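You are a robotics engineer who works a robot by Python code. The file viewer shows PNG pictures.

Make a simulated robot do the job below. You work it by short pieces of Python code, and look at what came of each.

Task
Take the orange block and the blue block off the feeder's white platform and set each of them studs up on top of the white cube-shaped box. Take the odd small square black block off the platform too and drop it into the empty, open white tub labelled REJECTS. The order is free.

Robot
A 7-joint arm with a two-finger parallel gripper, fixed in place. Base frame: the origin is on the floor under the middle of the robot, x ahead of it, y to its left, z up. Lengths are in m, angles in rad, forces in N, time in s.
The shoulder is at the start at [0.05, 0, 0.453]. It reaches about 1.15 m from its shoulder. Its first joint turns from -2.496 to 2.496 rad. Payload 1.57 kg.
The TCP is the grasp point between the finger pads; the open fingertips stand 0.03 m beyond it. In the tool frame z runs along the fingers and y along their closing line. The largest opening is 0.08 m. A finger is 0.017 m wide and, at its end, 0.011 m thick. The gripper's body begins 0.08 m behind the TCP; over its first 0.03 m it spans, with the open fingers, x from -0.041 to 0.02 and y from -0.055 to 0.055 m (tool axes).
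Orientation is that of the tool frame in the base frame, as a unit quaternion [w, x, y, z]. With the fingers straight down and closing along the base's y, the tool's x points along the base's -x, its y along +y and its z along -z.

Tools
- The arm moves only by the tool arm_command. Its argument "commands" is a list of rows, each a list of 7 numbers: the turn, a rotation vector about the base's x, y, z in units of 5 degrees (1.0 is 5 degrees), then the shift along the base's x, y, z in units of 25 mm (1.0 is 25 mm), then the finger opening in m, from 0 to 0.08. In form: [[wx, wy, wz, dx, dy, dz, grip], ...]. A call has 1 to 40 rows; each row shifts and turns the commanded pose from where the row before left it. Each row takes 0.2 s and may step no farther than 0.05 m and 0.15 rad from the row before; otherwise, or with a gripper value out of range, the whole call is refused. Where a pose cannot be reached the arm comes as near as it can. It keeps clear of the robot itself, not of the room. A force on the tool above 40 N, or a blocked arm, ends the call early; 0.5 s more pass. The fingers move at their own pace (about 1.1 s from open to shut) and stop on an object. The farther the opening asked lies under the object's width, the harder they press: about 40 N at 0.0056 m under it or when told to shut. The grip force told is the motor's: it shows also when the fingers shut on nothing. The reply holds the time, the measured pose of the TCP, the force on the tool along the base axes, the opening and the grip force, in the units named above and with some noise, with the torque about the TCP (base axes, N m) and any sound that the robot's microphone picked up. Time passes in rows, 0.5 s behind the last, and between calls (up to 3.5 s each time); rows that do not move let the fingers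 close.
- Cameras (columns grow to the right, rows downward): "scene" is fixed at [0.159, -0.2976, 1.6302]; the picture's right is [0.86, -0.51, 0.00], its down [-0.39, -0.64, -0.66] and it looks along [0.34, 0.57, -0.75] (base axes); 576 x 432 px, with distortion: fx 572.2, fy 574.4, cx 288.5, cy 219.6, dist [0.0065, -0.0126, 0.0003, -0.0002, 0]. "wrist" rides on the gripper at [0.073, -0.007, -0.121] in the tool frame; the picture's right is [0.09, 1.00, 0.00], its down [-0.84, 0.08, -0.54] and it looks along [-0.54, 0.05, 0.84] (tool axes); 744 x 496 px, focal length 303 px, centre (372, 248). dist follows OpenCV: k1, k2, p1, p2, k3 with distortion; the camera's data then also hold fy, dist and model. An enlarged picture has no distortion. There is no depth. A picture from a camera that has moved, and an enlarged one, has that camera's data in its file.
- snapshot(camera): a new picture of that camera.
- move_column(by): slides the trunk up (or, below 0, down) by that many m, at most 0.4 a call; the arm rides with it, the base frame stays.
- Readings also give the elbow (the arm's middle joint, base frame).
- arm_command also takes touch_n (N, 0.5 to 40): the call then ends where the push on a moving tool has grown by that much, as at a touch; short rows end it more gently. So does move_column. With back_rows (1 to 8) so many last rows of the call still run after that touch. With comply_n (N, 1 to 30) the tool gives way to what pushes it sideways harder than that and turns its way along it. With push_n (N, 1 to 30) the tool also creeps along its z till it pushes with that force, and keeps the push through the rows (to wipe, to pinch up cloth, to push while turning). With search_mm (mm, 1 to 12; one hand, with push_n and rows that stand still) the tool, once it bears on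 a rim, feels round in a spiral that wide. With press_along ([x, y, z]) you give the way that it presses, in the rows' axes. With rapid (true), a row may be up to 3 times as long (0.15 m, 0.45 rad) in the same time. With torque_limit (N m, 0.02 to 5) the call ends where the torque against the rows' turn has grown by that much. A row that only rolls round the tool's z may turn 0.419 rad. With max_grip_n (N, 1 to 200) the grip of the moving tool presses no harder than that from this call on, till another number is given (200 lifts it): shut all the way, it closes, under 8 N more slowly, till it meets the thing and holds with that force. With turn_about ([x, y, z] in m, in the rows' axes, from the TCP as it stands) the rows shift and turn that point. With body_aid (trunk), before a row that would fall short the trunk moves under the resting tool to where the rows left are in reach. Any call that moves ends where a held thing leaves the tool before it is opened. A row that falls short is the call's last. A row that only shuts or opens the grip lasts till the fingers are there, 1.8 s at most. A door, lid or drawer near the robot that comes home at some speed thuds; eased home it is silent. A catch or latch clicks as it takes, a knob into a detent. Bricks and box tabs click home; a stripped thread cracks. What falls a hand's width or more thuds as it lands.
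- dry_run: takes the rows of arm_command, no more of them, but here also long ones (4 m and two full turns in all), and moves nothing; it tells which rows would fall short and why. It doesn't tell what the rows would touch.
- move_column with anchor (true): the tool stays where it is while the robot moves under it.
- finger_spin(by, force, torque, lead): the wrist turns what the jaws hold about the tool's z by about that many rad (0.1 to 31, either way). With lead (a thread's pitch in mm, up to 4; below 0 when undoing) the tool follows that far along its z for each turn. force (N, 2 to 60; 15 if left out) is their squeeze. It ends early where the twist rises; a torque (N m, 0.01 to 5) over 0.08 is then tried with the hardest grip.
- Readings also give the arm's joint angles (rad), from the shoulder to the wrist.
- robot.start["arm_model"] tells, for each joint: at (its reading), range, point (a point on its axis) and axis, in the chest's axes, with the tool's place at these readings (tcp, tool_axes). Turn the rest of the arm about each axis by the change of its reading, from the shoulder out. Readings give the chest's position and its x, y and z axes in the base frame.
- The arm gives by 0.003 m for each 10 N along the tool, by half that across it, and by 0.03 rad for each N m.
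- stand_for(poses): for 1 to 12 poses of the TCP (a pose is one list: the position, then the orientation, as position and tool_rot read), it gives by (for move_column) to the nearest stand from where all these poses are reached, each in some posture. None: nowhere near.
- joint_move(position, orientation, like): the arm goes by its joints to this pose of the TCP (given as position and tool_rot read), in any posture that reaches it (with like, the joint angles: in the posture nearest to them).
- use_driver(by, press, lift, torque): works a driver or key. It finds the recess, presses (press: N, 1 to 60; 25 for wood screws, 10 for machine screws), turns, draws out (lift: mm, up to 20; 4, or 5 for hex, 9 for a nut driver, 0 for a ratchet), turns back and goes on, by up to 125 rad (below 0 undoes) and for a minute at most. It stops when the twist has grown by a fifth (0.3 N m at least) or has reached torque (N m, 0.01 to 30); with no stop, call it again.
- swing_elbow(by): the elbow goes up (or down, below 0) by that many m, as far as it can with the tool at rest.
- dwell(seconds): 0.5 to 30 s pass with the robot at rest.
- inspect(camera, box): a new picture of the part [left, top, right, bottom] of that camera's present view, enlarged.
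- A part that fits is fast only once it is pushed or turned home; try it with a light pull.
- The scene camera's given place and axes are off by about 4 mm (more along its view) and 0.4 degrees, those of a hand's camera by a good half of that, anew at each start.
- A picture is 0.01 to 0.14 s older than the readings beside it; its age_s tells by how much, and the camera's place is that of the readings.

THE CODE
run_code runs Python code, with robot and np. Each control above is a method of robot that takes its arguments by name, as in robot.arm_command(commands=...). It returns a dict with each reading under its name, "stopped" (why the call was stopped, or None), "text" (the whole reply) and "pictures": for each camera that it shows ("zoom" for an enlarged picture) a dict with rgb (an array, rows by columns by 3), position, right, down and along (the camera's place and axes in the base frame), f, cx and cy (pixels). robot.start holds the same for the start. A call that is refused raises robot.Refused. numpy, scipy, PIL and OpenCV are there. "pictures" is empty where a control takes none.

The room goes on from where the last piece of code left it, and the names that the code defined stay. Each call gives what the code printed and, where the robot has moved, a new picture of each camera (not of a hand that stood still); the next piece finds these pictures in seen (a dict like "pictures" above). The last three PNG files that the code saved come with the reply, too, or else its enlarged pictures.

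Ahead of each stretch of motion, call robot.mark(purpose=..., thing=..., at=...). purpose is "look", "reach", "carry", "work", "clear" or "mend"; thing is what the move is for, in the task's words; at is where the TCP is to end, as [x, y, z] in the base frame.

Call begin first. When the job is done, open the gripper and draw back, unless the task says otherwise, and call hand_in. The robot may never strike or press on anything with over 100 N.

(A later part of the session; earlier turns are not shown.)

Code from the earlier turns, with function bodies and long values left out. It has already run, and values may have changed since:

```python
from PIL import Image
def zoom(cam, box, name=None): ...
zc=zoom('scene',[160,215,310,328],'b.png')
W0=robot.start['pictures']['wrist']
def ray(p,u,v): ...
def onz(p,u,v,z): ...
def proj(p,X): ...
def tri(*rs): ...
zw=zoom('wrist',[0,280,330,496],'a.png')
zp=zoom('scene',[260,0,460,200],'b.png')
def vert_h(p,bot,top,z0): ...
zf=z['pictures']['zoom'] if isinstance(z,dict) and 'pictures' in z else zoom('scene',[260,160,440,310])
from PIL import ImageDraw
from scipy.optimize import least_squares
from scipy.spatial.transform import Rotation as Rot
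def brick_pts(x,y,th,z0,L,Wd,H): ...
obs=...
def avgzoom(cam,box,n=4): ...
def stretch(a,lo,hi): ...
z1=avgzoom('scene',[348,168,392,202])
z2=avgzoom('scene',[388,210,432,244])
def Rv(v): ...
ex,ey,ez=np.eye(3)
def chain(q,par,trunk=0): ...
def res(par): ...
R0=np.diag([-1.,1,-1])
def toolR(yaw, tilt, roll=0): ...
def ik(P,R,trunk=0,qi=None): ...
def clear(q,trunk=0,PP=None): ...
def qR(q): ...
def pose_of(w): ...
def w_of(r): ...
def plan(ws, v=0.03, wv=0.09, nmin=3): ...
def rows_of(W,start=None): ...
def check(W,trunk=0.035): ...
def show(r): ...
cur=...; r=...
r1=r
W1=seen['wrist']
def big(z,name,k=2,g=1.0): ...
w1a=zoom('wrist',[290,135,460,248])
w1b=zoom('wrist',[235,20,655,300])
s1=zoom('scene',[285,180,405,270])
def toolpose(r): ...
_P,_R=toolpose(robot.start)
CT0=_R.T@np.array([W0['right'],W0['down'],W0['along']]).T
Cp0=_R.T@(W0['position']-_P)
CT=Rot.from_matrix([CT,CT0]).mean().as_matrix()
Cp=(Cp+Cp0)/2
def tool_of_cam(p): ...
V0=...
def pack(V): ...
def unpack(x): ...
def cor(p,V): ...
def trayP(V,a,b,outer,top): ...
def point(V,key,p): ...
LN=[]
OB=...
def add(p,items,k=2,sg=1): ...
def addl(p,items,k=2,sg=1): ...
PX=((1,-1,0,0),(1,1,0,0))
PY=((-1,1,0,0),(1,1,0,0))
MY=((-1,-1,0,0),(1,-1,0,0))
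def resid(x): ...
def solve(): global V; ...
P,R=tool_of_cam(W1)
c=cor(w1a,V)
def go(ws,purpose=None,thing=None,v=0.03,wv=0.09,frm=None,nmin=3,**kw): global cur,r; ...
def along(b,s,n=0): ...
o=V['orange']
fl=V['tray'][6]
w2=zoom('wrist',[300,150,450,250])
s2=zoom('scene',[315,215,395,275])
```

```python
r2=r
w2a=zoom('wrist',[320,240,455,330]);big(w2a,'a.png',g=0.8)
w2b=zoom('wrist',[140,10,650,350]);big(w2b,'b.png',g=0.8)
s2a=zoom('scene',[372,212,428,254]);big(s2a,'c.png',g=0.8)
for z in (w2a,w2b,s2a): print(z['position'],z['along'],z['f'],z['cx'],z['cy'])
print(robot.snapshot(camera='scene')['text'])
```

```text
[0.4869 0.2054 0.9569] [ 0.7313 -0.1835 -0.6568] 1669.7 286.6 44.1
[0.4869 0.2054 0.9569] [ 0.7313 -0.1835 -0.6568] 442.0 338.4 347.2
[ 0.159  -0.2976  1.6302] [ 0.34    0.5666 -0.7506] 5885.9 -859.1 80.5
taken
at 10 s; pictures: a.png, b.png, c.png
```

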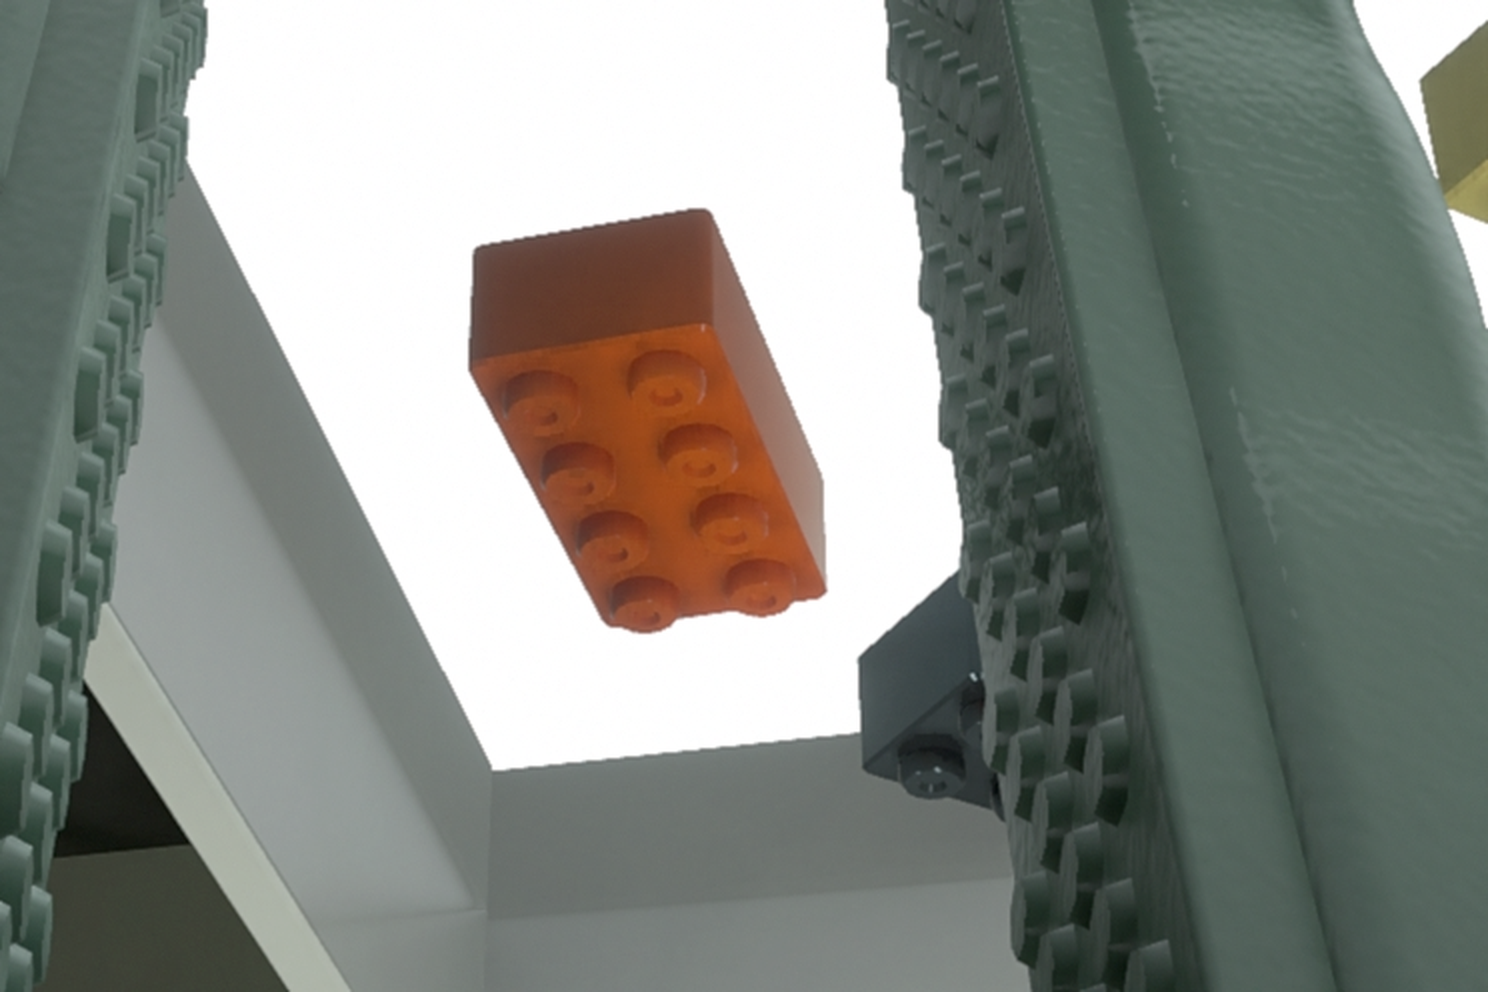

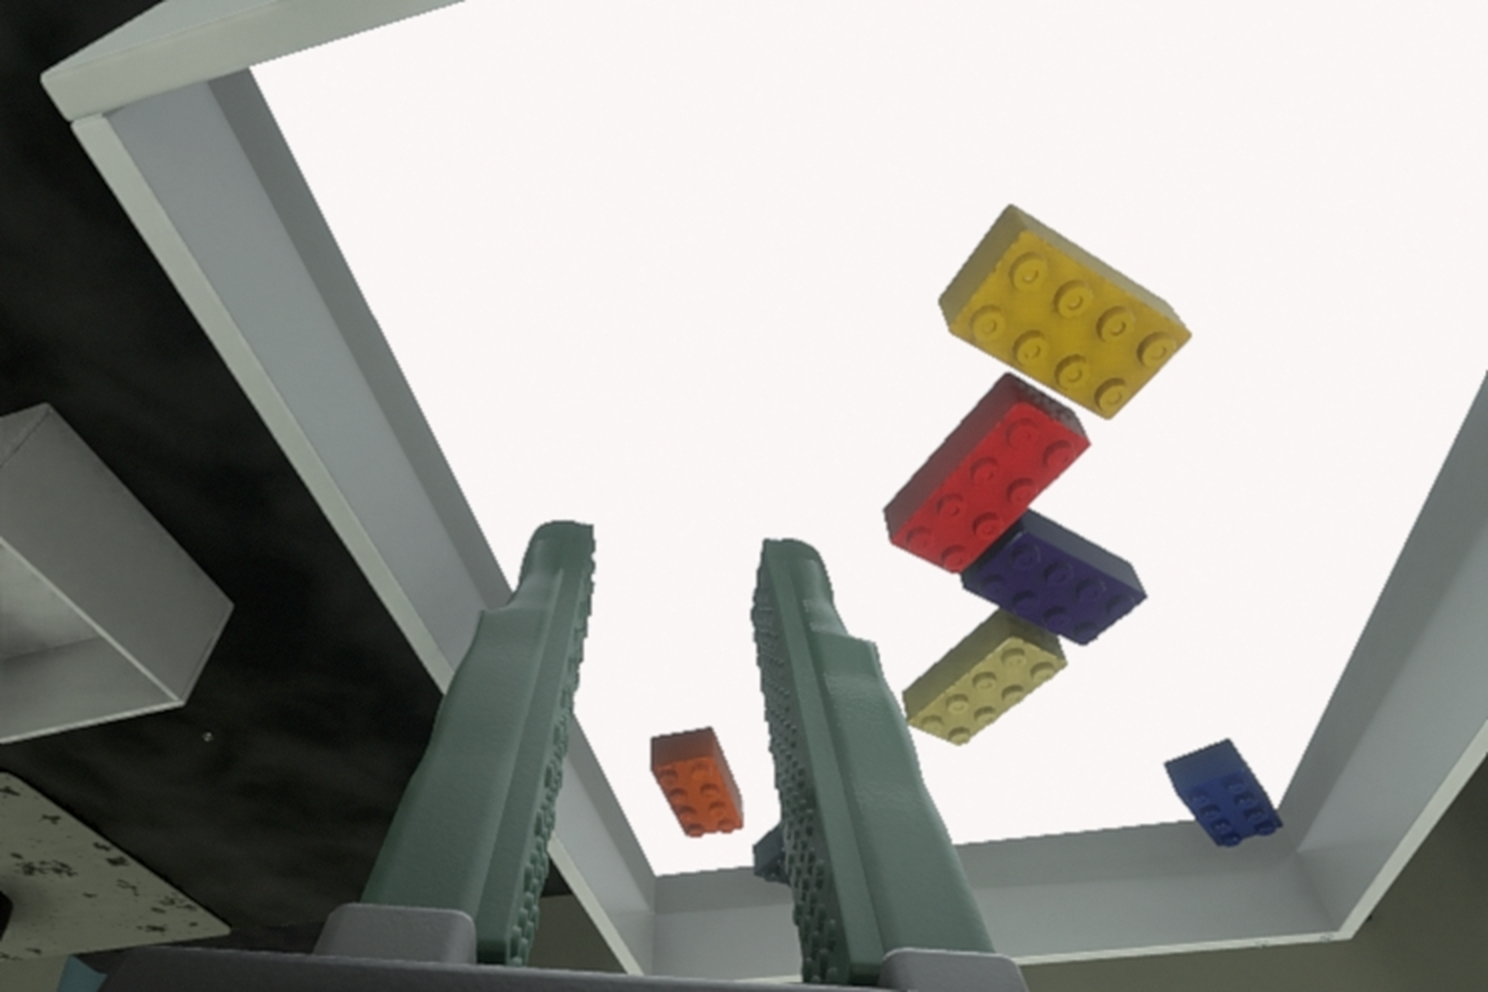

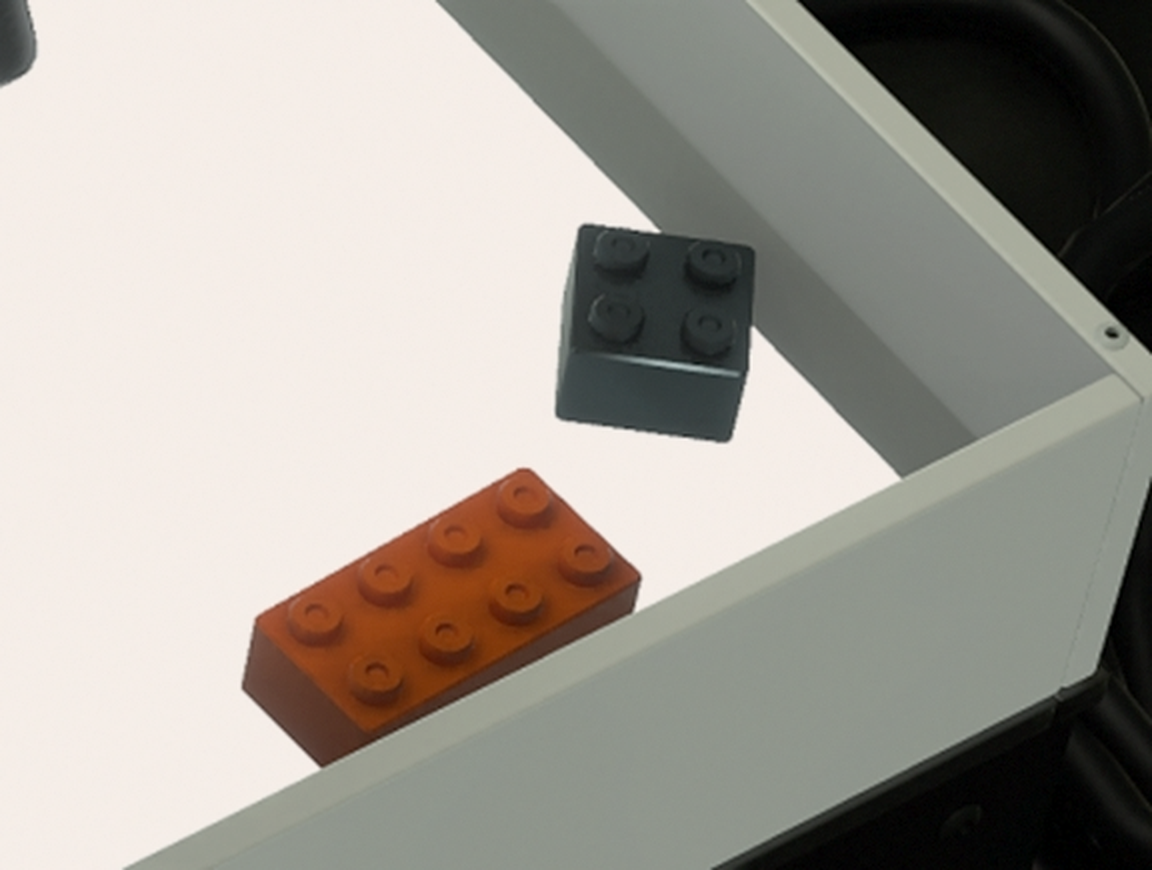

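```python
V0['or2']=[0.665,0.168,0.07];V0['yel']=[0.555,0.25,0.9]
BR=['orange','blue','black','or2','yel']
_point=point
def point(V,key,p):
    if key[0] in BR:
        L,Wd,H=V['dim'];return brick_pts(*V[key[0]],V['tray'][6],Wd if key[0].startswith('black') else L,Wd,H)[key[1]]
    return _point(V,key,p)
views={}
def newview(p):
    k='n%d'%len(views);views[tuple(np.round(p['position'],4))]=k;V0[k]=[0]*6
newview(W1);newview(w2a)
def cor(p,V,noise=True):
    q=dict(p);C=np.array([p['right'],p['down'],p['along']]).T
    k='s' if p['position'][2]>1.5 else 'w'
    n=V.get(views.get(tuple(np.round(p['position'],4))),np.zeros(6))*noise
    q['position']=p['position']+C@(V[k+'p']+n[:3]);C=C@Rv(V[k+'r']+n[3:])
    q['right'],q['down'],q['along']=C.T;return q
EXTRA=[]
def resid(x):
    V=unpack(x);o=[];cc={}
    def C(p,n=True):
        if (id(p),n) not in cc: cc[id(p),n]=cor(p,V,n)
        return cc[id(p),n]
    for p,key,uv,sg in OB: o+=list((proj(C(p,key[0]!='fin'),point(V,key,p))-uv)/sg)
    for p,(A,B),uv,sg in LN:
        c=C(p);O,d=ray(c,*uv);n=np.cross(trayP(V,*A)-O,trayP(V,*B)-O);o.append(c['f']*(n@d)/np.linalg.norm(n)/sg)
    o+=list(V['sp']/[0.003,0.003,0.006])+list(V['sr']/0.005)+list(V['wp']/[0.002,0.002,0.003])+list(V['wr']/0.003)
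    o+=list((V['fin']-V0['fin'])/[0.0007,0.0007,0.001])+list((V['dim']-V0['dim'])/0.001)
    for k in views.values(): o+=list(V[k]/([0.0004]*3+[0.001]*3))
    for f in EXTRA: o.append(f(V))
    return np.array(o)
add(w2a,[(('or2','b3'),(473,247)),(('or2','b0'),(709,206)),(('or2','t3'),(469,365)),(('or2','t0'),(711,322)),(('or2','t2'),(607,629)),(('or2','t1'),(828,597)),(('or2','b1'),(823,480)),(('tray',1,-1,0,0),(492,771)),(('black','b3'),(858,658)),(('black','t3'),(862,770))],sg=1.2)
add(w2b,[(('tray',-1,-1,1,1),(40,77)),(('tray',1,1,1,1),(1350,938)),(('tray',1,1,0,1),(1335,929)),(('tray',-1,-1,0,1),(102,114)),
 (('blue','b0'),(1229,738)),(('blue','b3'),(1164,763)),(('blue','t1'),(1283,826)),(('blue','t2'),(1220,847)),
 (('yel','b3'),(1011,202)),(('yel','b2'),(937,300)),(('yel','t0'),(1193,335)),(('yel','t1'),(1110,421))])
add(w1b,[(('yel','b3'),(812,255)),(('yel','b2'),(751,333)),(('yel','t0'),(967,370)),(('yel','t1'),(899,439))])
add(s2,[(('yel','b3'),(146,446)),(('yel','b0'),(22,431)),(('yel','t1'),(58,194)),(('yel','t2'),(178,208))],sg=1.5)
add(w2,[(('fin',1,-1,0.0296,w2),(432,393)),(('fin',1,1,0.0296,w2),(1008,441))],sg=1.5)
add(s2a,[(('or2','t0'),(256,618)),(('or2','b0'),(241,687)),(('or2','t1'),(526,465)),(('or2','t2'),(643,575)),(('black','t1'),(580,222)),(('black','t2'),(757,246)),(('black','b3'),(731,443)),(('black','b0'),(555,418))],sg=1.5)
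addl(w2b,[(MY,(249,67)),(PY,(1487,370)),(PY,(1277,810)),(PX,(955,845)),(PX,(1192,819))])
addl(w2a,[(MY,(186,160)),(PX,(860,732))],sg=1.2)
solve()
print([trayP(V,a,b,0,0) for a,b in((1,1),(1,-1),(-1,-1))])
P,R=tool_of_cam(cor(w2,{**V,'wp':np.zeros(3),'wr':np.zeros(3)}));print('tip by camera pose',P+0.03*R[:,2])
```

```text
sp [ 0.0006 -0.0023  0.0055] +- [0.0022 0.0021 0.0041]
sr [ 0.0055  0.0044 -0.0028] +- [0.0018 0.0021 0.0021]
wp [0.0004 0.003  0.0003] +- [0.0004 0.0008 0.0016]
wr [ 0.0004 -0.001   0.0024] +- [0.0016 0.0022 0.0017]
tray [ 0.6085  0.2278 -0.0004  0.1055  0.0838  0.0038  0.8272  0.8613] +- [0.0013 0.0006 0.0023 0.0005 0.0004 0.0001 0.0017 0.0016]
dim [0.0312 0.0155 0.0094] +- [0.0002 0.0001 0.0001]
orange [ 0.5953  0.1788 -0.321 ] +- [0.0012 0.0006 0.0053]
blue [0.6961 0.2939 0.5015] +- [0.0017 0.0008 0.0083]
black [0.7026 0.1856 0.848 ] +- [0.0016 0.0007 0.0121]
fin [0.0085 0.0008 0.0304] +- [0.0006 0.0002 0.0011]
cube [0.3777 0.2936 0.1734 0.0494 0.7405 0.8392] +- [0.0011 0.0006 0.0041 0.0002 0.0019 0.0018]
or2 [0.6647 0.1678 0.0539] +- [0.0014 0.0007 0.0043]
yel [ 0.5614  0.2448 -0.0512] +- [0.0012 0.0007 0.0091]
n0 [-0.0004  0.0001  0.      0.0001 -0.0005  0.0002] +- [0.0005 0.0003 0.0003 0.0009 0.001  0.0009]
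n1 [ 0.0006  0.      0.     -0.0001  0.0004 -0.    ] +- [0.0006 0.0003 0.0003 0.0009 0.001  0.0009]
rms 8.899725475737773 [(('orange', 't2'), np.float64(2.4)), (('orange', 't3'), np.float64(2.1)), (('black', 't0'), np.float64(2.1)), (('yel', 'b2'), np.float64(27.9)), (('yel', 'b2'), np.float64(52.1)), (('yel', 't0'), np.float64(-19.3)), (('yel', 't0'), np.float64(-63.6)), (('yel', 'b2'), np.float64(25.4)), (('yel', 'b2'), np.float64(42.0)), (('yel', 't0'), np.float64(-21.2)), (('yel', 't0'), np.float64(-48.3)), (('yel', 'b3'), np.float64(-41.1)), (('yel', 'b3'), np.float64(-5.7)), (('yel', 'b0'), np.float64(-20.1)), (('yel', 'b0'), np.float64(-28.7)), (('yel', 't1'), np.float64(40.2)), (('yel', 't1'), np.float64(5.0)), (('yel', 't2'), np.float64(21.1)), (('yel', 't2'), np.float64(27.8))]
[array([0.714 , 0.3116, 0.8272]), array([0.7139, 0.144 , 0.8272]), array([0.5029, 0.1441, 0.8272])]
tip by camera pose [0.5967 0.178  0.8323]
at 10 s; pictures: none, as the robot has not moved
```

```python
m={'b3':'b0','b2':'b3','t0':'t1','t1':'t2'}
OB[:]=[(p,(('yel',m[key[1]]) if key[0]=='yel' and p['position'][2]<1.5 else key),uv,sg) for p,key,uv,sg in OB]
solve()
print([trayP(V,a,b,0,0) for a,b in((1,1),(1,-1),(-1,-1))])
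def finger_pts(w):
    P,R=pose_of(w);o=[]
    for sy in(-1,1):
        q=[]
        for z in np.arange(0.031,-0.07,-0.002):
            t=0.011 if z>0.001 else 0.016
            hw=0.0085 if z>0.001 else 0.0095
            for x in np.linspace(-hw,hw,7):
                for y in (0,t/2,t): q.append([x,sy*(w[5]/2+y),z])
        o.append(np.array(q)@R.T+P)
    return o
def wall_clear(w):
    X=np.vstack(finger_pts(w));x,y,th,hx,hy,t,zf_,zr=V['tray']
    Y=(X-[x,y,0])@Rv(ez*th);out=[]
    for d in (hx-Y[:,0],hy-Y[:,1],hy+Y[:,1],hx+Y[:,0]):
        up=np.maximum(Y[:,2]-zr,0)
        dd=np.where(up>0,np.hypot(np.maximum(np.maximum(d,-d-t),0),up),d)
        out.append(dd.min())
    return np.r_[out,Y[:,2].min()-zf_]*1000
def brick_clear(w,b,L=0.0316):
    out=[]
    for X in finger_pts(w):
        Y=(X-[b[0],b[1],V['tray'][6]+0.0055])@Rv(ez*b[2]);d=np.abs(Y)-[L/2,0.0078,0.0056]
        out.append((np.linalg.norm(np.maximum(d,0),axis=1)+np.minimum(d.max(1),0)).min())
    return np.array(out)*1000
o=V['or2'];fl=V['tray'][6];yo=np.degrees(o[2])
w0=w_of(r)[:6]
ws=[[*along(o,-0.035,0.001),fl+0.011,yo-4,21,0.024],[*along(o,-0.012,0.0012),fl+0.018,yo,22,0.022]]
for w in plan([w0]+ws,v=0.012): print(w,wall_clear(w).round(1),brick_clear(w,o).round(1))
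w=[*along(o,-0.002,0.0012),fl+0.0045,yo,21,0.022];print(w,wall_clear(w),brick_clear(w,o),brick_clear(w,V['black'],0.0156))
```

```text
sp [ 0.0005 -0.0021  0.0057] +- [0.0022 0.0019 0.004 ]
sr [ 0.0056  0.0045 -0.0031] +- [0.0017 0.0021 0.002 ]
wp [0.0004 0.0031 0.0003] +- [0.0004 0.0008 0.0016]
wr [ 0.0006 -0.0011  0.0025] +- [0.0015 0.0022 0.0016]
tray [ 0.6084  0.2278 -0.0003  0.1055  0.0837  0.0038  0.8272  0.8613] +- [0.0013 0.0007 0.0023 0.0005 0.0004 0.0001 0.0017 0.0016]
dim [0.0314 0.0154 0.0093] +- [0.0002 0.0001 0.0001]
orange [ 0.5953  0.1787 -0.3208] +- [0.0012 0.0006 0.0053]
blue [0.6961 0.2939 0.5013] +- [0.0017 0.0008 0.0083]
black [0.7026 0.1857 0.8483] +- [0.0016 0.0007 0.0122]
fin [0.0085 0.0008 0.0304] +- [0.0006 0.0002 0.0011]
cube [0.3777 0.2935 0.1737 0.0494 0.7405 0.8391] +- [0.0011 0.0006 0.004  0.0002 0.0018 0.0018]
or2 [0.6647 0.1679 0.0536] +- [0.0014 0.0007 0.0043]
yel [0.5613 0.2447 0.8704] +- [0.0012 0.0007 0.0061]
n0 [-0.0004  0.0001  0.      0.0001 -0.0005  0.0002] +- [0.0005 0.0003 0.0003 0.0009 0.001  0.0009]
n1 [ 0.0007  0.     -0.     -0.0001  0.0004 -0.0001] +- [0.0006 0.0003 0.0003 0.0009 0.001  0.0009]
rms 0.617865266876694 [(('orange', 't2'), np.float64(2.4)), (('black', 't0'), np.float64(2.2))]
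[array([0.7139, 0.3115, 0.8272]), array([0.7139, 0.1441, 0.8272]), array([0.5029, 0.1441, 0.8272])]
[  0.5974   0.179    0.8311 -18.2947  16.1184   0.0296] [100.4  97.1   5.3  64.7   0.5] [48.4 41.5]
[  0.5992   0.1776   0.8314 -16.7477  16.5621   0.0292] [99.3 98.9  4.  66.8  0.7] [46.1 39.7]
[  0.603    0.1751   0.832  -13.8017  17.4061   0.0283] [ 96.7 102.4   2.   71.    1.3] [41.5 36.1]
[ 0.609   0.1718  0.8332 -9.7818 18.553   0.0271] [ 92.4 107.2   0.2  77.8   2.3] [34.5 30.3]
[ 0.6176  0.1686  0.8352 -5.2502 19.8301  0.0256] [ 85.8 112.4  -2.7  87.2   4.1] [25.  22.2]
[ 0.6268  0.1671  0.8375 -1.7814 20.7773  0.0244] [ 78.1 115.7  -4.6  97.    6.3] [15.4 13.8]
[ 0.6365  0.167   0.8401  0.6916 21.4186  0.0233] [ 68.8 117.2   0.1 106.7   8.8] [7.  6.8]
[ 0.6444  0.1674  0.8425  2.134  21.7855  0.0226] [ 60.4 117.6   0.4 113.9  11.2] [5.5 6.1]
[ 0.6499  0.168   0.8443  2.8248 21.9491  0.0222] [ 54.7 117.4   1.  119.2  13. ] [4.8 5.9]
[ 0.6527  0.1684  0.8452  3.0709 22.      0.022 ] [ 51.8 117.2   1.5 122.   13.9] [4.5 5.9]
[np.float64(0.6626658518507245), np.float64(0.16894744739384862), np.float64(0.8317401002829448), np.float64(3.0708577833939734), 21, 0.022] [ 41.7478 115.7311  -3.2509 127.6971   0.5203] [2.  4.4] [33.2062 21.5735]
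at 10 s; pictures: none, as the robot has not moved
```

```python
def intool(wc,X):
    P,R=tool_of_cam(wc);return (R.T@(X-P))*1000
for a,b in [((20,732),(510,637))]:
    X,e=tri(ray(cor(w1a,V),a[0]/2,a[1]/2),ray(cor(s1,V),b[0]/2,b[1]/2));print(intool(W1,X),e)
X,e=tri(ray(cor(w2,V),41/2,689/2),ray(cor(s2,V),597/2,603/2));print(intool(w2,X),e)
s2c=avgzoom('scene',[338,230,386,270]);
im=Image.fromarray(stretch(s2c['rgb'],15,110)).resize((1152,870),Image.LANCZOS);d=ImageDraw.Draw(im)
P,R=tool_of_cam(w2)
for z,t in [(0.03,0.0),(0.03,0.011),(0.0,0.011),(-0.004,0.015),(-0.03,0.015)]:
    for x in (-0.0085,0.0085):
        u,v=proj(cor(s2c,V),P+R@[x,-0.0148-t,z])*2;d.ellipse([u-3,v-3,u+3,v+3],fill='red')
im.save('a.png')
im=Image.fromarray(stretch(s1['rgb'].astype(float),15,110)).resize((576*4,435*4),Image.LANCZOS);d=ImageDraw.Draw(im)
P,R=tool_of_cam(W1)
for z,t in [(0.03,0.0),(0.03,0.011),(0.0,0.011),(-0.004,0.015),(-0.03,0.015)]:
    for x in (-0.0085,0.0085):
        u,v=proj(cor(s1,V),P+R@[x,-0.01985-t,z])*4;d.ellipse([u-3,v-3,u+3,v+3],fill='red')
im.crop((600,650,1500,1500)).save('b.png')
w2c=avgzoom('wrist',[240,175,500,350]);big(w2c,'c.png')
```

```text
[  9.1813 -34.7374  -8.0167] [np.float64(0.00011267282206191205), np.float64(0.0001126728220616577)]
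[  8.2364 -28.6228  -7.0176] [np.float64(0.0005771748376945337), np.float64(0.0005771748376946258)]
at 10 s; pictures: a.png, b.png, c.png
```

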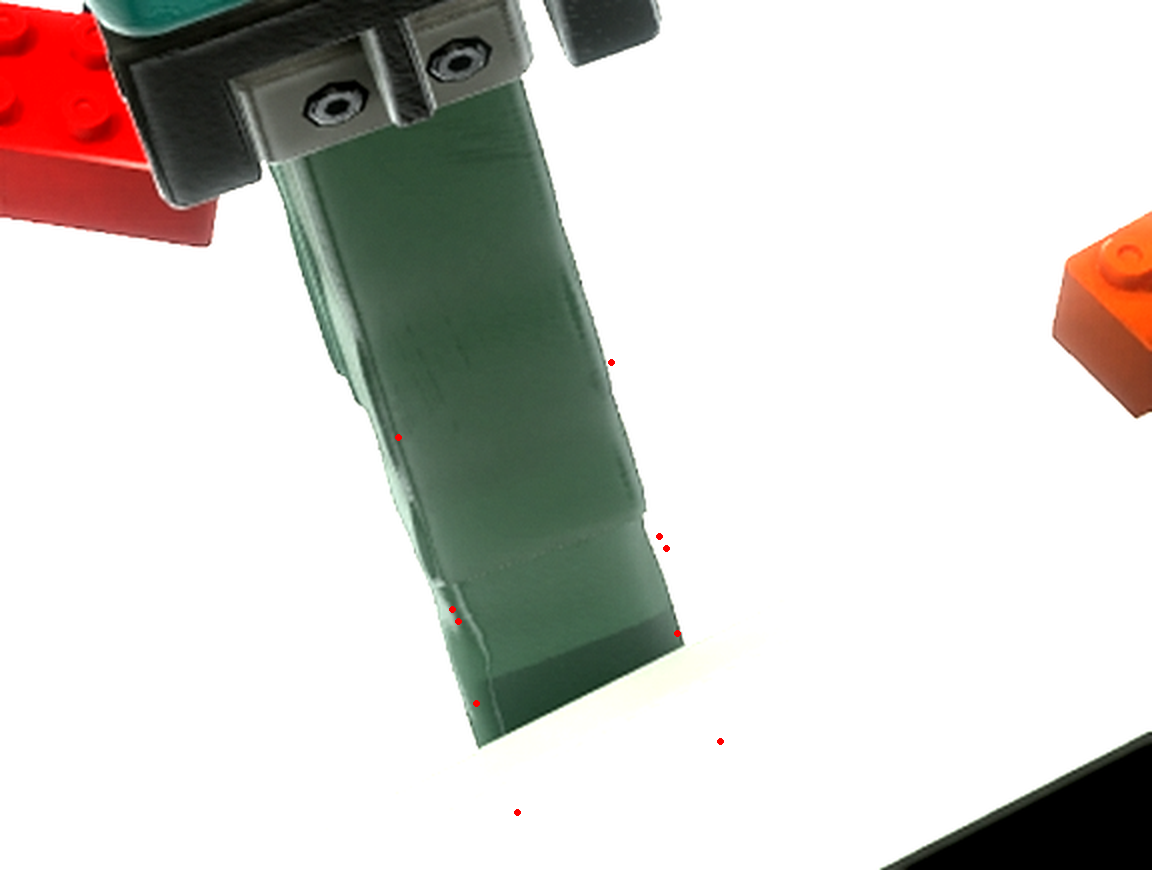

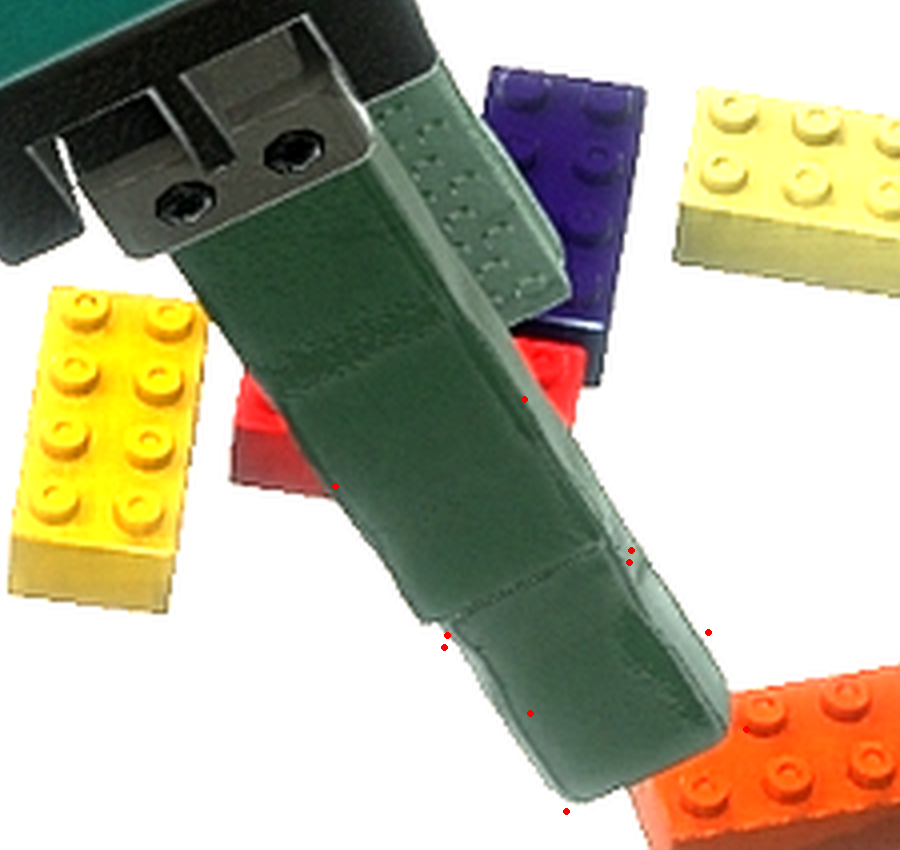

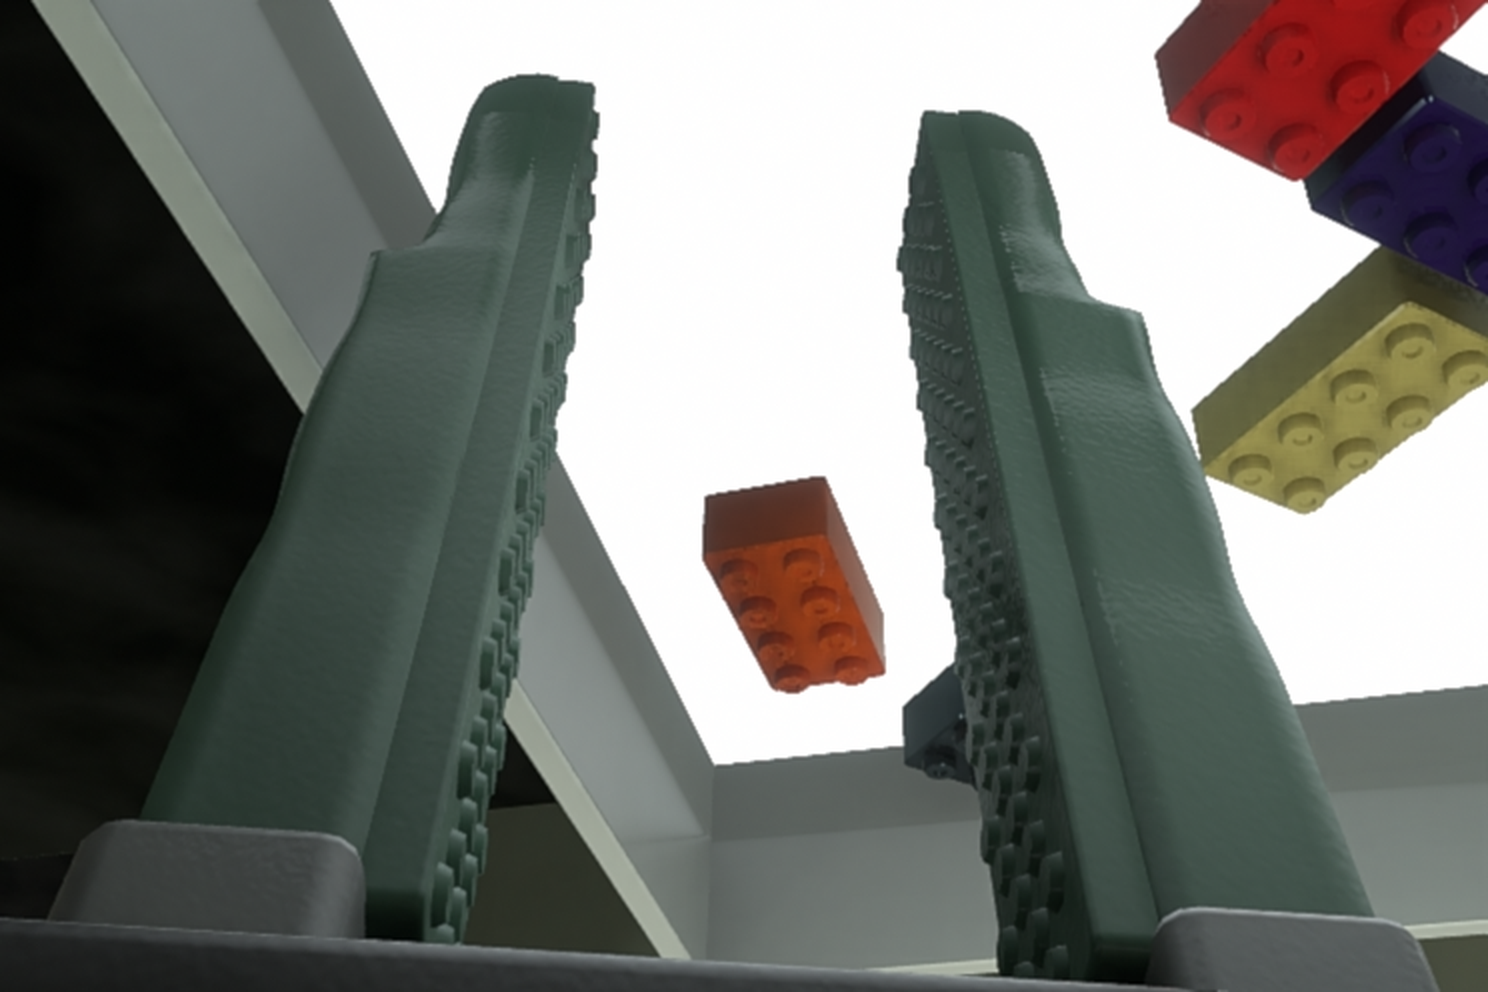

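```python
V0['step']=[0.0085,0.0145,-0.007]
_point2=point
def point(V,key,p):
    if key[0]=='fin':
        sx,sy,gap,wc=key[1:5];f=V[key[5]] if len(key)>5 else V['fin']
        if p['position'][2]>1.5: wc=cor(wc,{**V,'wp':np.zeros(3),'wr':np.zeros(3)})
        P,R=tool_of_cam(wc);return P+R@[sx*f[0],sy*(gap/2+f[1]),f[2]]
    return _point2(V,key,p)
add(s2c,[(('fin',1,-1,0.0296,w2,'step'),(440,584)),(('fin',-1,-1,0.0296,w2,'step'),(644,513))],sg=2)
add(s1,[(('fin',1,-1,0.0397,W1,'step'),(1024,1272)),(('fin',-1,-1,0.0397,W1,'step'),(1203,1195))],k=4,sg=1)
add(w1a,[(('fin',1,-1,0.0397,W1,'step'),(20,732)),(('fin',1,1,0.0397,W1,'step'),(1412,842))],sg=1.5)
add(w2,[(('fin',1,-1,0.0296,w2,'step'),(41,689)),(('fin',1,1,0.0296,w2,'step'),(1392,796))],sg=1.5)
add(s1,[(('fin',-1,1,0.0397,W1),(1172,950))],k=4,sg=1.5)
V0['fin']=[0.0075,0.0005,0.03]
solve()
def pose_of(w):
    R=toolR(w[3],w[4],w[6] if len(w)>6 else 0); return np.array(w[:3])-0.03*R[:,2],R
def finger_pts(w):
    P,R=pose_of(w);o=[]
    for sy in(-1,1):
        q=[]
        for z in np.arange(0.0305,-0.07,-0.001):
            t=np.interp(z,[-0.07,-0.04,-0.006,0.026,0.03],[0.016,0.015,0.0148,0.011,0.011])  # hull of the finger
            for x in np.linspace(-0.0085,0.0085,7):
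                for y in (0,t/2,t): q.append([x,sy*(w[5]/2+y),z])
        o.append(np.array(q)@R.T+P)
    return o
def full(w): return list(w)+[0]*(7-len(w))
o=V['or2'];fl=V['tray'][6];yo=np.degrees(o[2])
w0=w_of(r)
ws=[[0.62,0.175,fl+0.011,-7,20,0.025,-2],[*along(o,-0.022,0.003),fl+0.013,2,22,0.024,-4]]
for w in plan([w0]+ws,v=0.012): print(w,wall_clear(w).round(1),brick_clear(w,o).round(1))
w=[*along(o,-0.001,0.002),fl+0.005,2,21,0.024,-4];print(np.array(w),wall_clear(w),brick_clear(w,o),brick_clear(w,V['black'],0.0156))
print(robot.dry_run(commands=rows_of(plan([w0]+ws+[w],v=0.012)))['text'])
```

```text
sp [ 0.001  -0.0017  0.0061] +- [0.002  0.0017 0.0035]
sr [ 0.0061  0.0048 -0.0032] +- [0.0016 0.002  0.0018]
wp [0.0005 0.0038 0.0007] +- [0.0003 0.0007 0.0011]
wr [ 0.0011 -0.0016  0.0023] +- [0.0015 0.002  0.0013]
tray [ 0.6091  0.2276 -0.0004  0.1054  0.0837  0.0038  0.8275  0.8616] +- [0.0007 0.0007 0.0021 0.0004 0.0004 0.0001 0.0013 0.0012]
dim [0.0314 0.0154 0.0093] +- [0.0002 0.0001 0.0001]
orange [ 0.5959  0.1785 -0.3211] +- [0.0006 0.0006 0.0053]
blue [0.6967 0.2936 0.5012] +- [0.001  0.0008 0.0082]
black [0.7032 0.1854 0.8484] +- [0.0009 0.0007 0.0122]
fin [0.0077 0.0008 0.0304] +- [0.0003 0.0001 0.001 ]
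cube [0.3786 0.2934 0.1739 0.0494 0.7405 0.839 ] +- [0.0008 0.0006 0.0039 0.0002 0.0015 0.0016]
or2 [0.6653 0.1676 0.0536] +- [0.0008 0.0006 0.0042]
yel [0.562  0.2445 0.8703] +- [0.0006 0.0007 0.006 ]
n0 [-0.0004  0.      0.0001  0.0001 -0.0005  0.0002] +- [0.0005 0.0003 0.0003 0.0009 0.001  0.0009]
n1 [ 0.0007  0.0001 -0.     -0.0001  0.0004 -0.0001] +- [0.0006 0.0003 0.0003 0.0009 0.001  0.0009]
step [ 0.0083  0.0145 -0.0076] +- [0.0002 0.0002 0.0012]
rms 0.6197363457851748 [(('orange', 't2'), np.float64(2.3)), (('black', 't0'), np.float64(2.2))]
[  0.5974   0.179    0.8311 -18.2947  16.1184   0.0296   0.3863] [101.2  98.5   7.5  65.1   0.6] [49.1 42.4]
[  0.5993   0.1787   0.832  -17.2046  16.5518   0.029    0.1612] [99.7 99.1  7.6 67.4  1.5] [46.8 40.8]
[  0.6032   0.1781   0.8338 -15.0485  17.38     0.0279  -0.2872] [ 96.7 100.3   7.7  72.    3.1] [42.2 37.4]
[  0.6095   0.177    0.8361 -11.8738  18.5148   0.0264  -0.9551] [ 91.8 102.3   7.5  79.    5. ] [35.  31.9]
[ 0.6183  0.1753  0.8382 -7.7511 19.7951  0.0251 -1.8374] [ 84.6 105.2   6.7  88.5   6.7] [25.3 24.2]
[ 0.6277  0.1733  0.8395 -3.7548 20.8259  0.0245 -2.7099] [ 76.7 108.2   5.3  98.2   7.5] [15.6 16.4]
[ 0.6353  0.1715  0.8402 -0.8417 21.4787  0.0241 -3.3577] [ 70.2 110.8   3.9 105.9   7.9] [ 8.6 10.9]
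[ 0.6405  0.1701  0.8405  1.0606 21.8426  0.024  -3.7865] [ 65.7 112.6   2.2 110.2   7.9] [5.5 8.6]
[ 0.6432  0.1694  0.8405  2.     22.      0.024  -4.    ] [ 63.  113.5   1.3 112.    7.9] [4.7 7.6]
[ 0.6642  0.1696  0.8325  2.     21.      0.024  -4.    ] [ 41.871  112.7436   0.9753 129.9254  -0.0096] [1.365  5.9764] [33.2107 20.1773]
every row is in reach
at 10 s; pictures: scene, wrist
```

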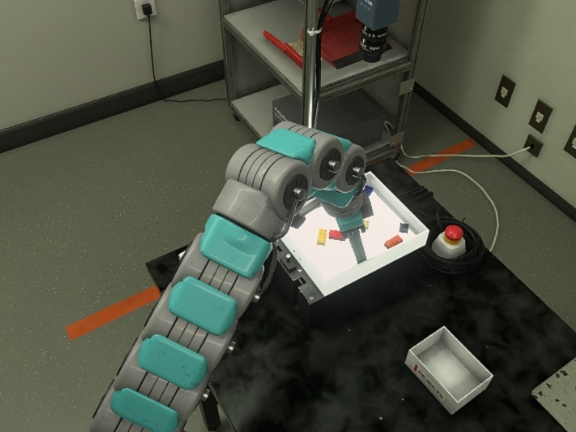

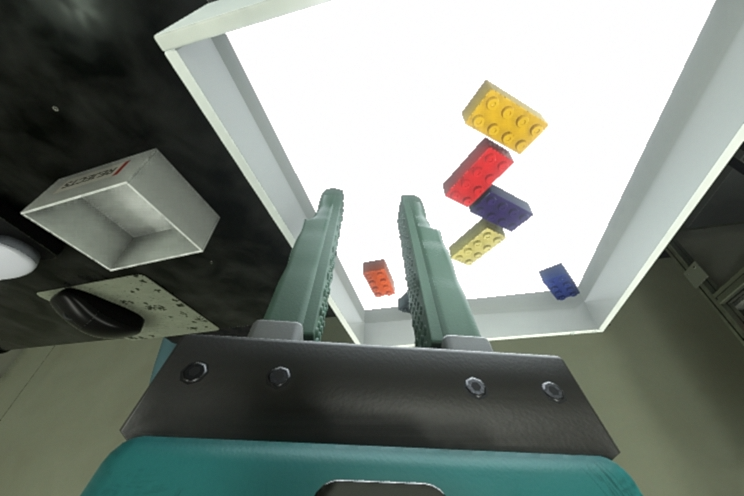

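```python
ACC=[]  # where the summed rows would stand, to compare with the readings
def go(ws,purpose=None,thing=None,v=0.03,wv=0.09,frm=None,nmin=3,pre=[],post=[],**kw):
    global r,cur
    w0=w_of(r) if frm is None else np.array(full(frm),float)
    w0[5]=cur[5] if not pre else pre[-1][6]
    W=plan([w0]+[full(w) for w in ws],v=v,wv=wv,nmin=nmin)
    rows=list(pre)+rows_of(W)+list(post)
    d=robot.dry_run(commands=rows)
    if 'every row is in reach' not in d['text']:
        print(d['text']);raise RuntimeError('short')
    if purpose: robot.mark(purpose=purpose,thing=thing,at=pose_of(W[-1])[0].round(4).tolist())
    r=robot.arm_command(commands=rows,**kw);cur=W[-1].copy()
    print('rows',len(rows),'stopped',r['stopped']);show(r);print('aim',cur)
    print('lens clearance',clear(np.array(r['joint angles']),r['chest position'][2]-0.5365))
    return r
def camtip(wc):
    P,R=tool_of_cam(wc);a=Rot.from_matrix(R@R0.T).as_euler('ZYX',degrees=True);return np.r_[P+0.03*R[:,2],a[0],-a[1],r['finger_gap'],a[2]]
def overlay(z,name,bricks,k=2,g=0.8):
    a=(np.clip(np.asarray(z['rgb'],float)/255,0,1)**g*255).astype(np.uint8)
    im=Image.fromarray(a).resize((a.shape[1]*k,a.shape[0]*k),Image.LANCZOS);d=ImageDraw.Draw(im);c=cor(z,V)
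    for b in bricks:
        for n in ['t0','t1','t2','t3','b0','b1','b2','b3']:
            u,v=proj(c,point(V,(b,n),z))*k;d.ellipse([u-2,v-2,u+2,v+2],fill='lime')
    C=[(1,1),(1,-1),(-1,-1),(-1,1)]
    for top in (0,1):
        for i in range(4):
            for t in np.linspace(0,1,30):
                X=trayP(V,*C[i],0,top)*t+(1-t)*trayP(V,*C[i-1],0,top)
                if (X-c['position'])@c['along']>0.02:
                    u,v=proj(c,X)*k;d.ellipse([u-2,v-2,u+2,v+2],fill='red')
    im.save(name)
st=(w_of(r)+camtip(w2))/2
go([[0.62,0.175,fl+0.011,-7,20,0.023,-2],[*along(o,-0.022,0.003),fl+0.013,2,22,0.023,-4]],'mend','orange block',v=0.012,frm=st,touch_n=4)
w3=zoom('wrist',[300,160,450,260]);overlay(w3,'a.png',['or2']);print('camtip',camtip(w3))
```

```text
rows 8 stopped None
t: 12.1
position: [0.6332, 0.1707, 0.8691]
tool_rot: [0.19, -0.007, 0.981, -0.032]
force: [0.2, 0.6, -0.3]
ft_torque: [-0.03, -0.02, 0.01]
finger_gap: 0.0235
grasp_force: 0.0
joint angles: [-0.866, 0.152, 0.222, 0.122, -0.674, 0.59, 0.316]
elbow: [0.3187, 0.102, 1.0442]
joints allow a turn about the tool's z of: [2.967, -3.316]
trunk travel left (down, up): [-0.208, 0.002]
chest position: [0.0019, 0.0016, 0.5724]
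chest axes: [[1.0, 0.0, -0.0017], [0.0, 1.0, -0.0019], [0.0017, 0.0019, 1.0]]
tip [ 0.6444  0.1689  0.8413  1.5996 21.8702  0.0235 -4.0457]
aim [ 0.6432  0.1694  0.8405  2.     22.      0.023  -4.    ]
lens clearance 0.08146378756511762
camtip [ 0.6442  0.1686  0.8394  1.7496 21.7678  0.0235 -4.1365]
at 12 s; pictures: scene, wrist, a.png
```

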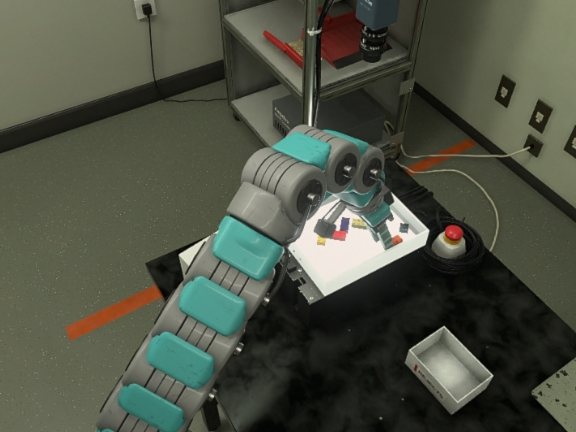

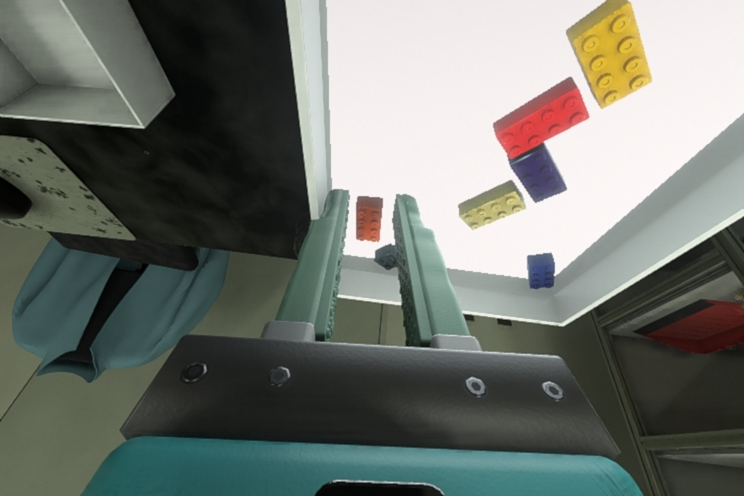

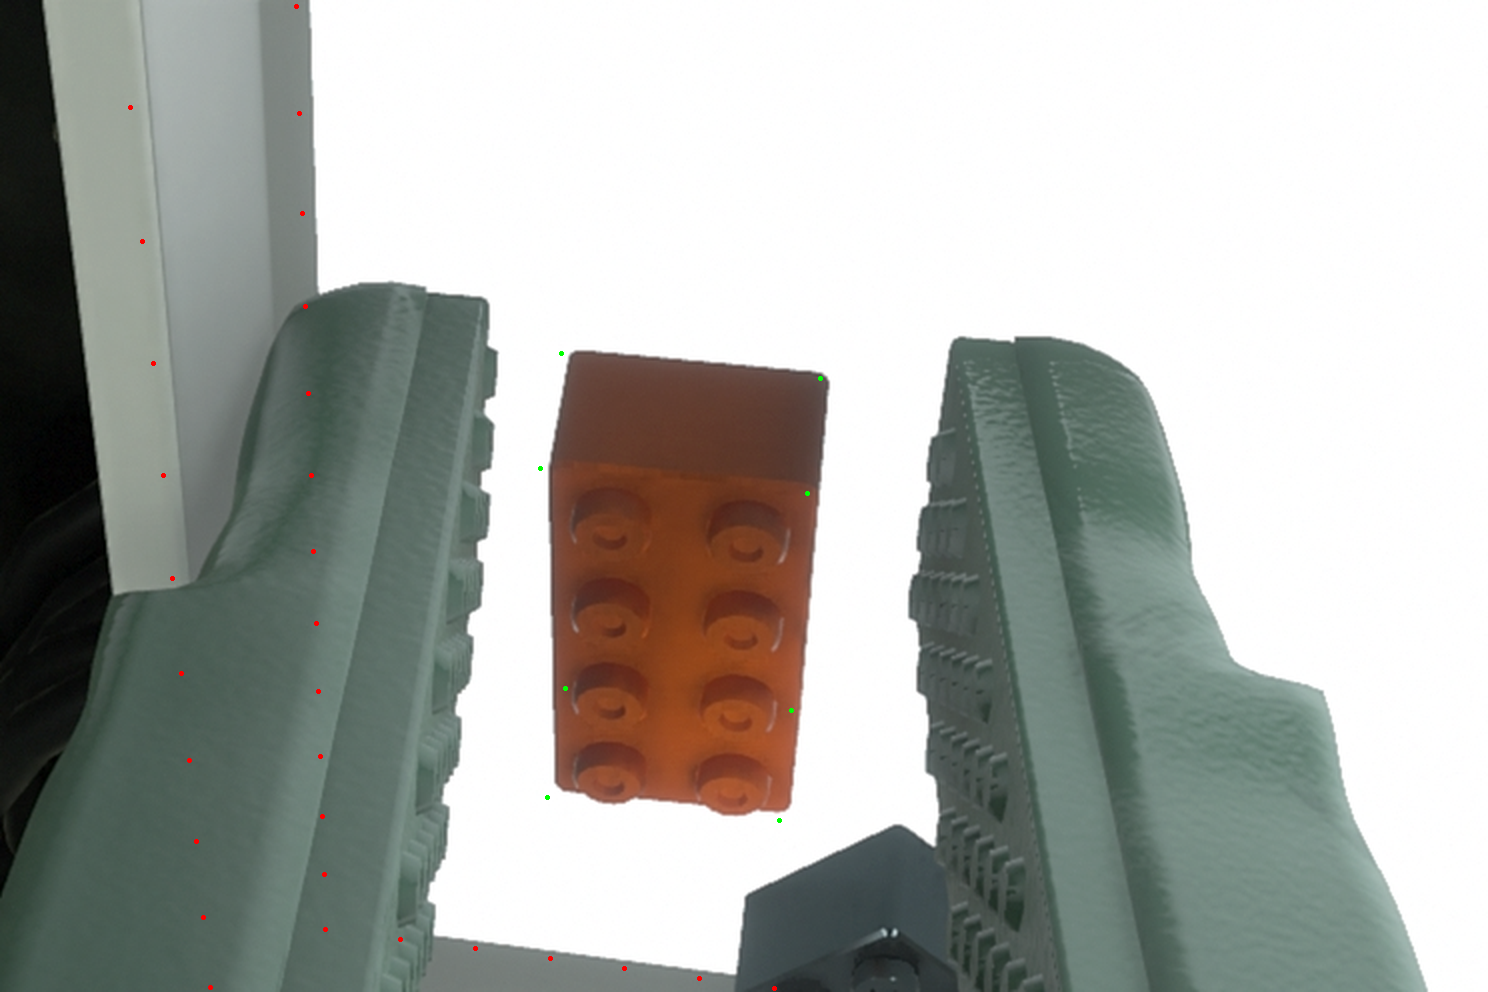

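```python
w3b=zoom('wrist',[455,230,605,330]);big(w3b,'a.png',g=0.8)
w3c=zoom('wrist',[280,0,700,280]);big(w3c,'b.png',g=0.8)
```

```text
at 12 s; pictures: a.png, b.png
```

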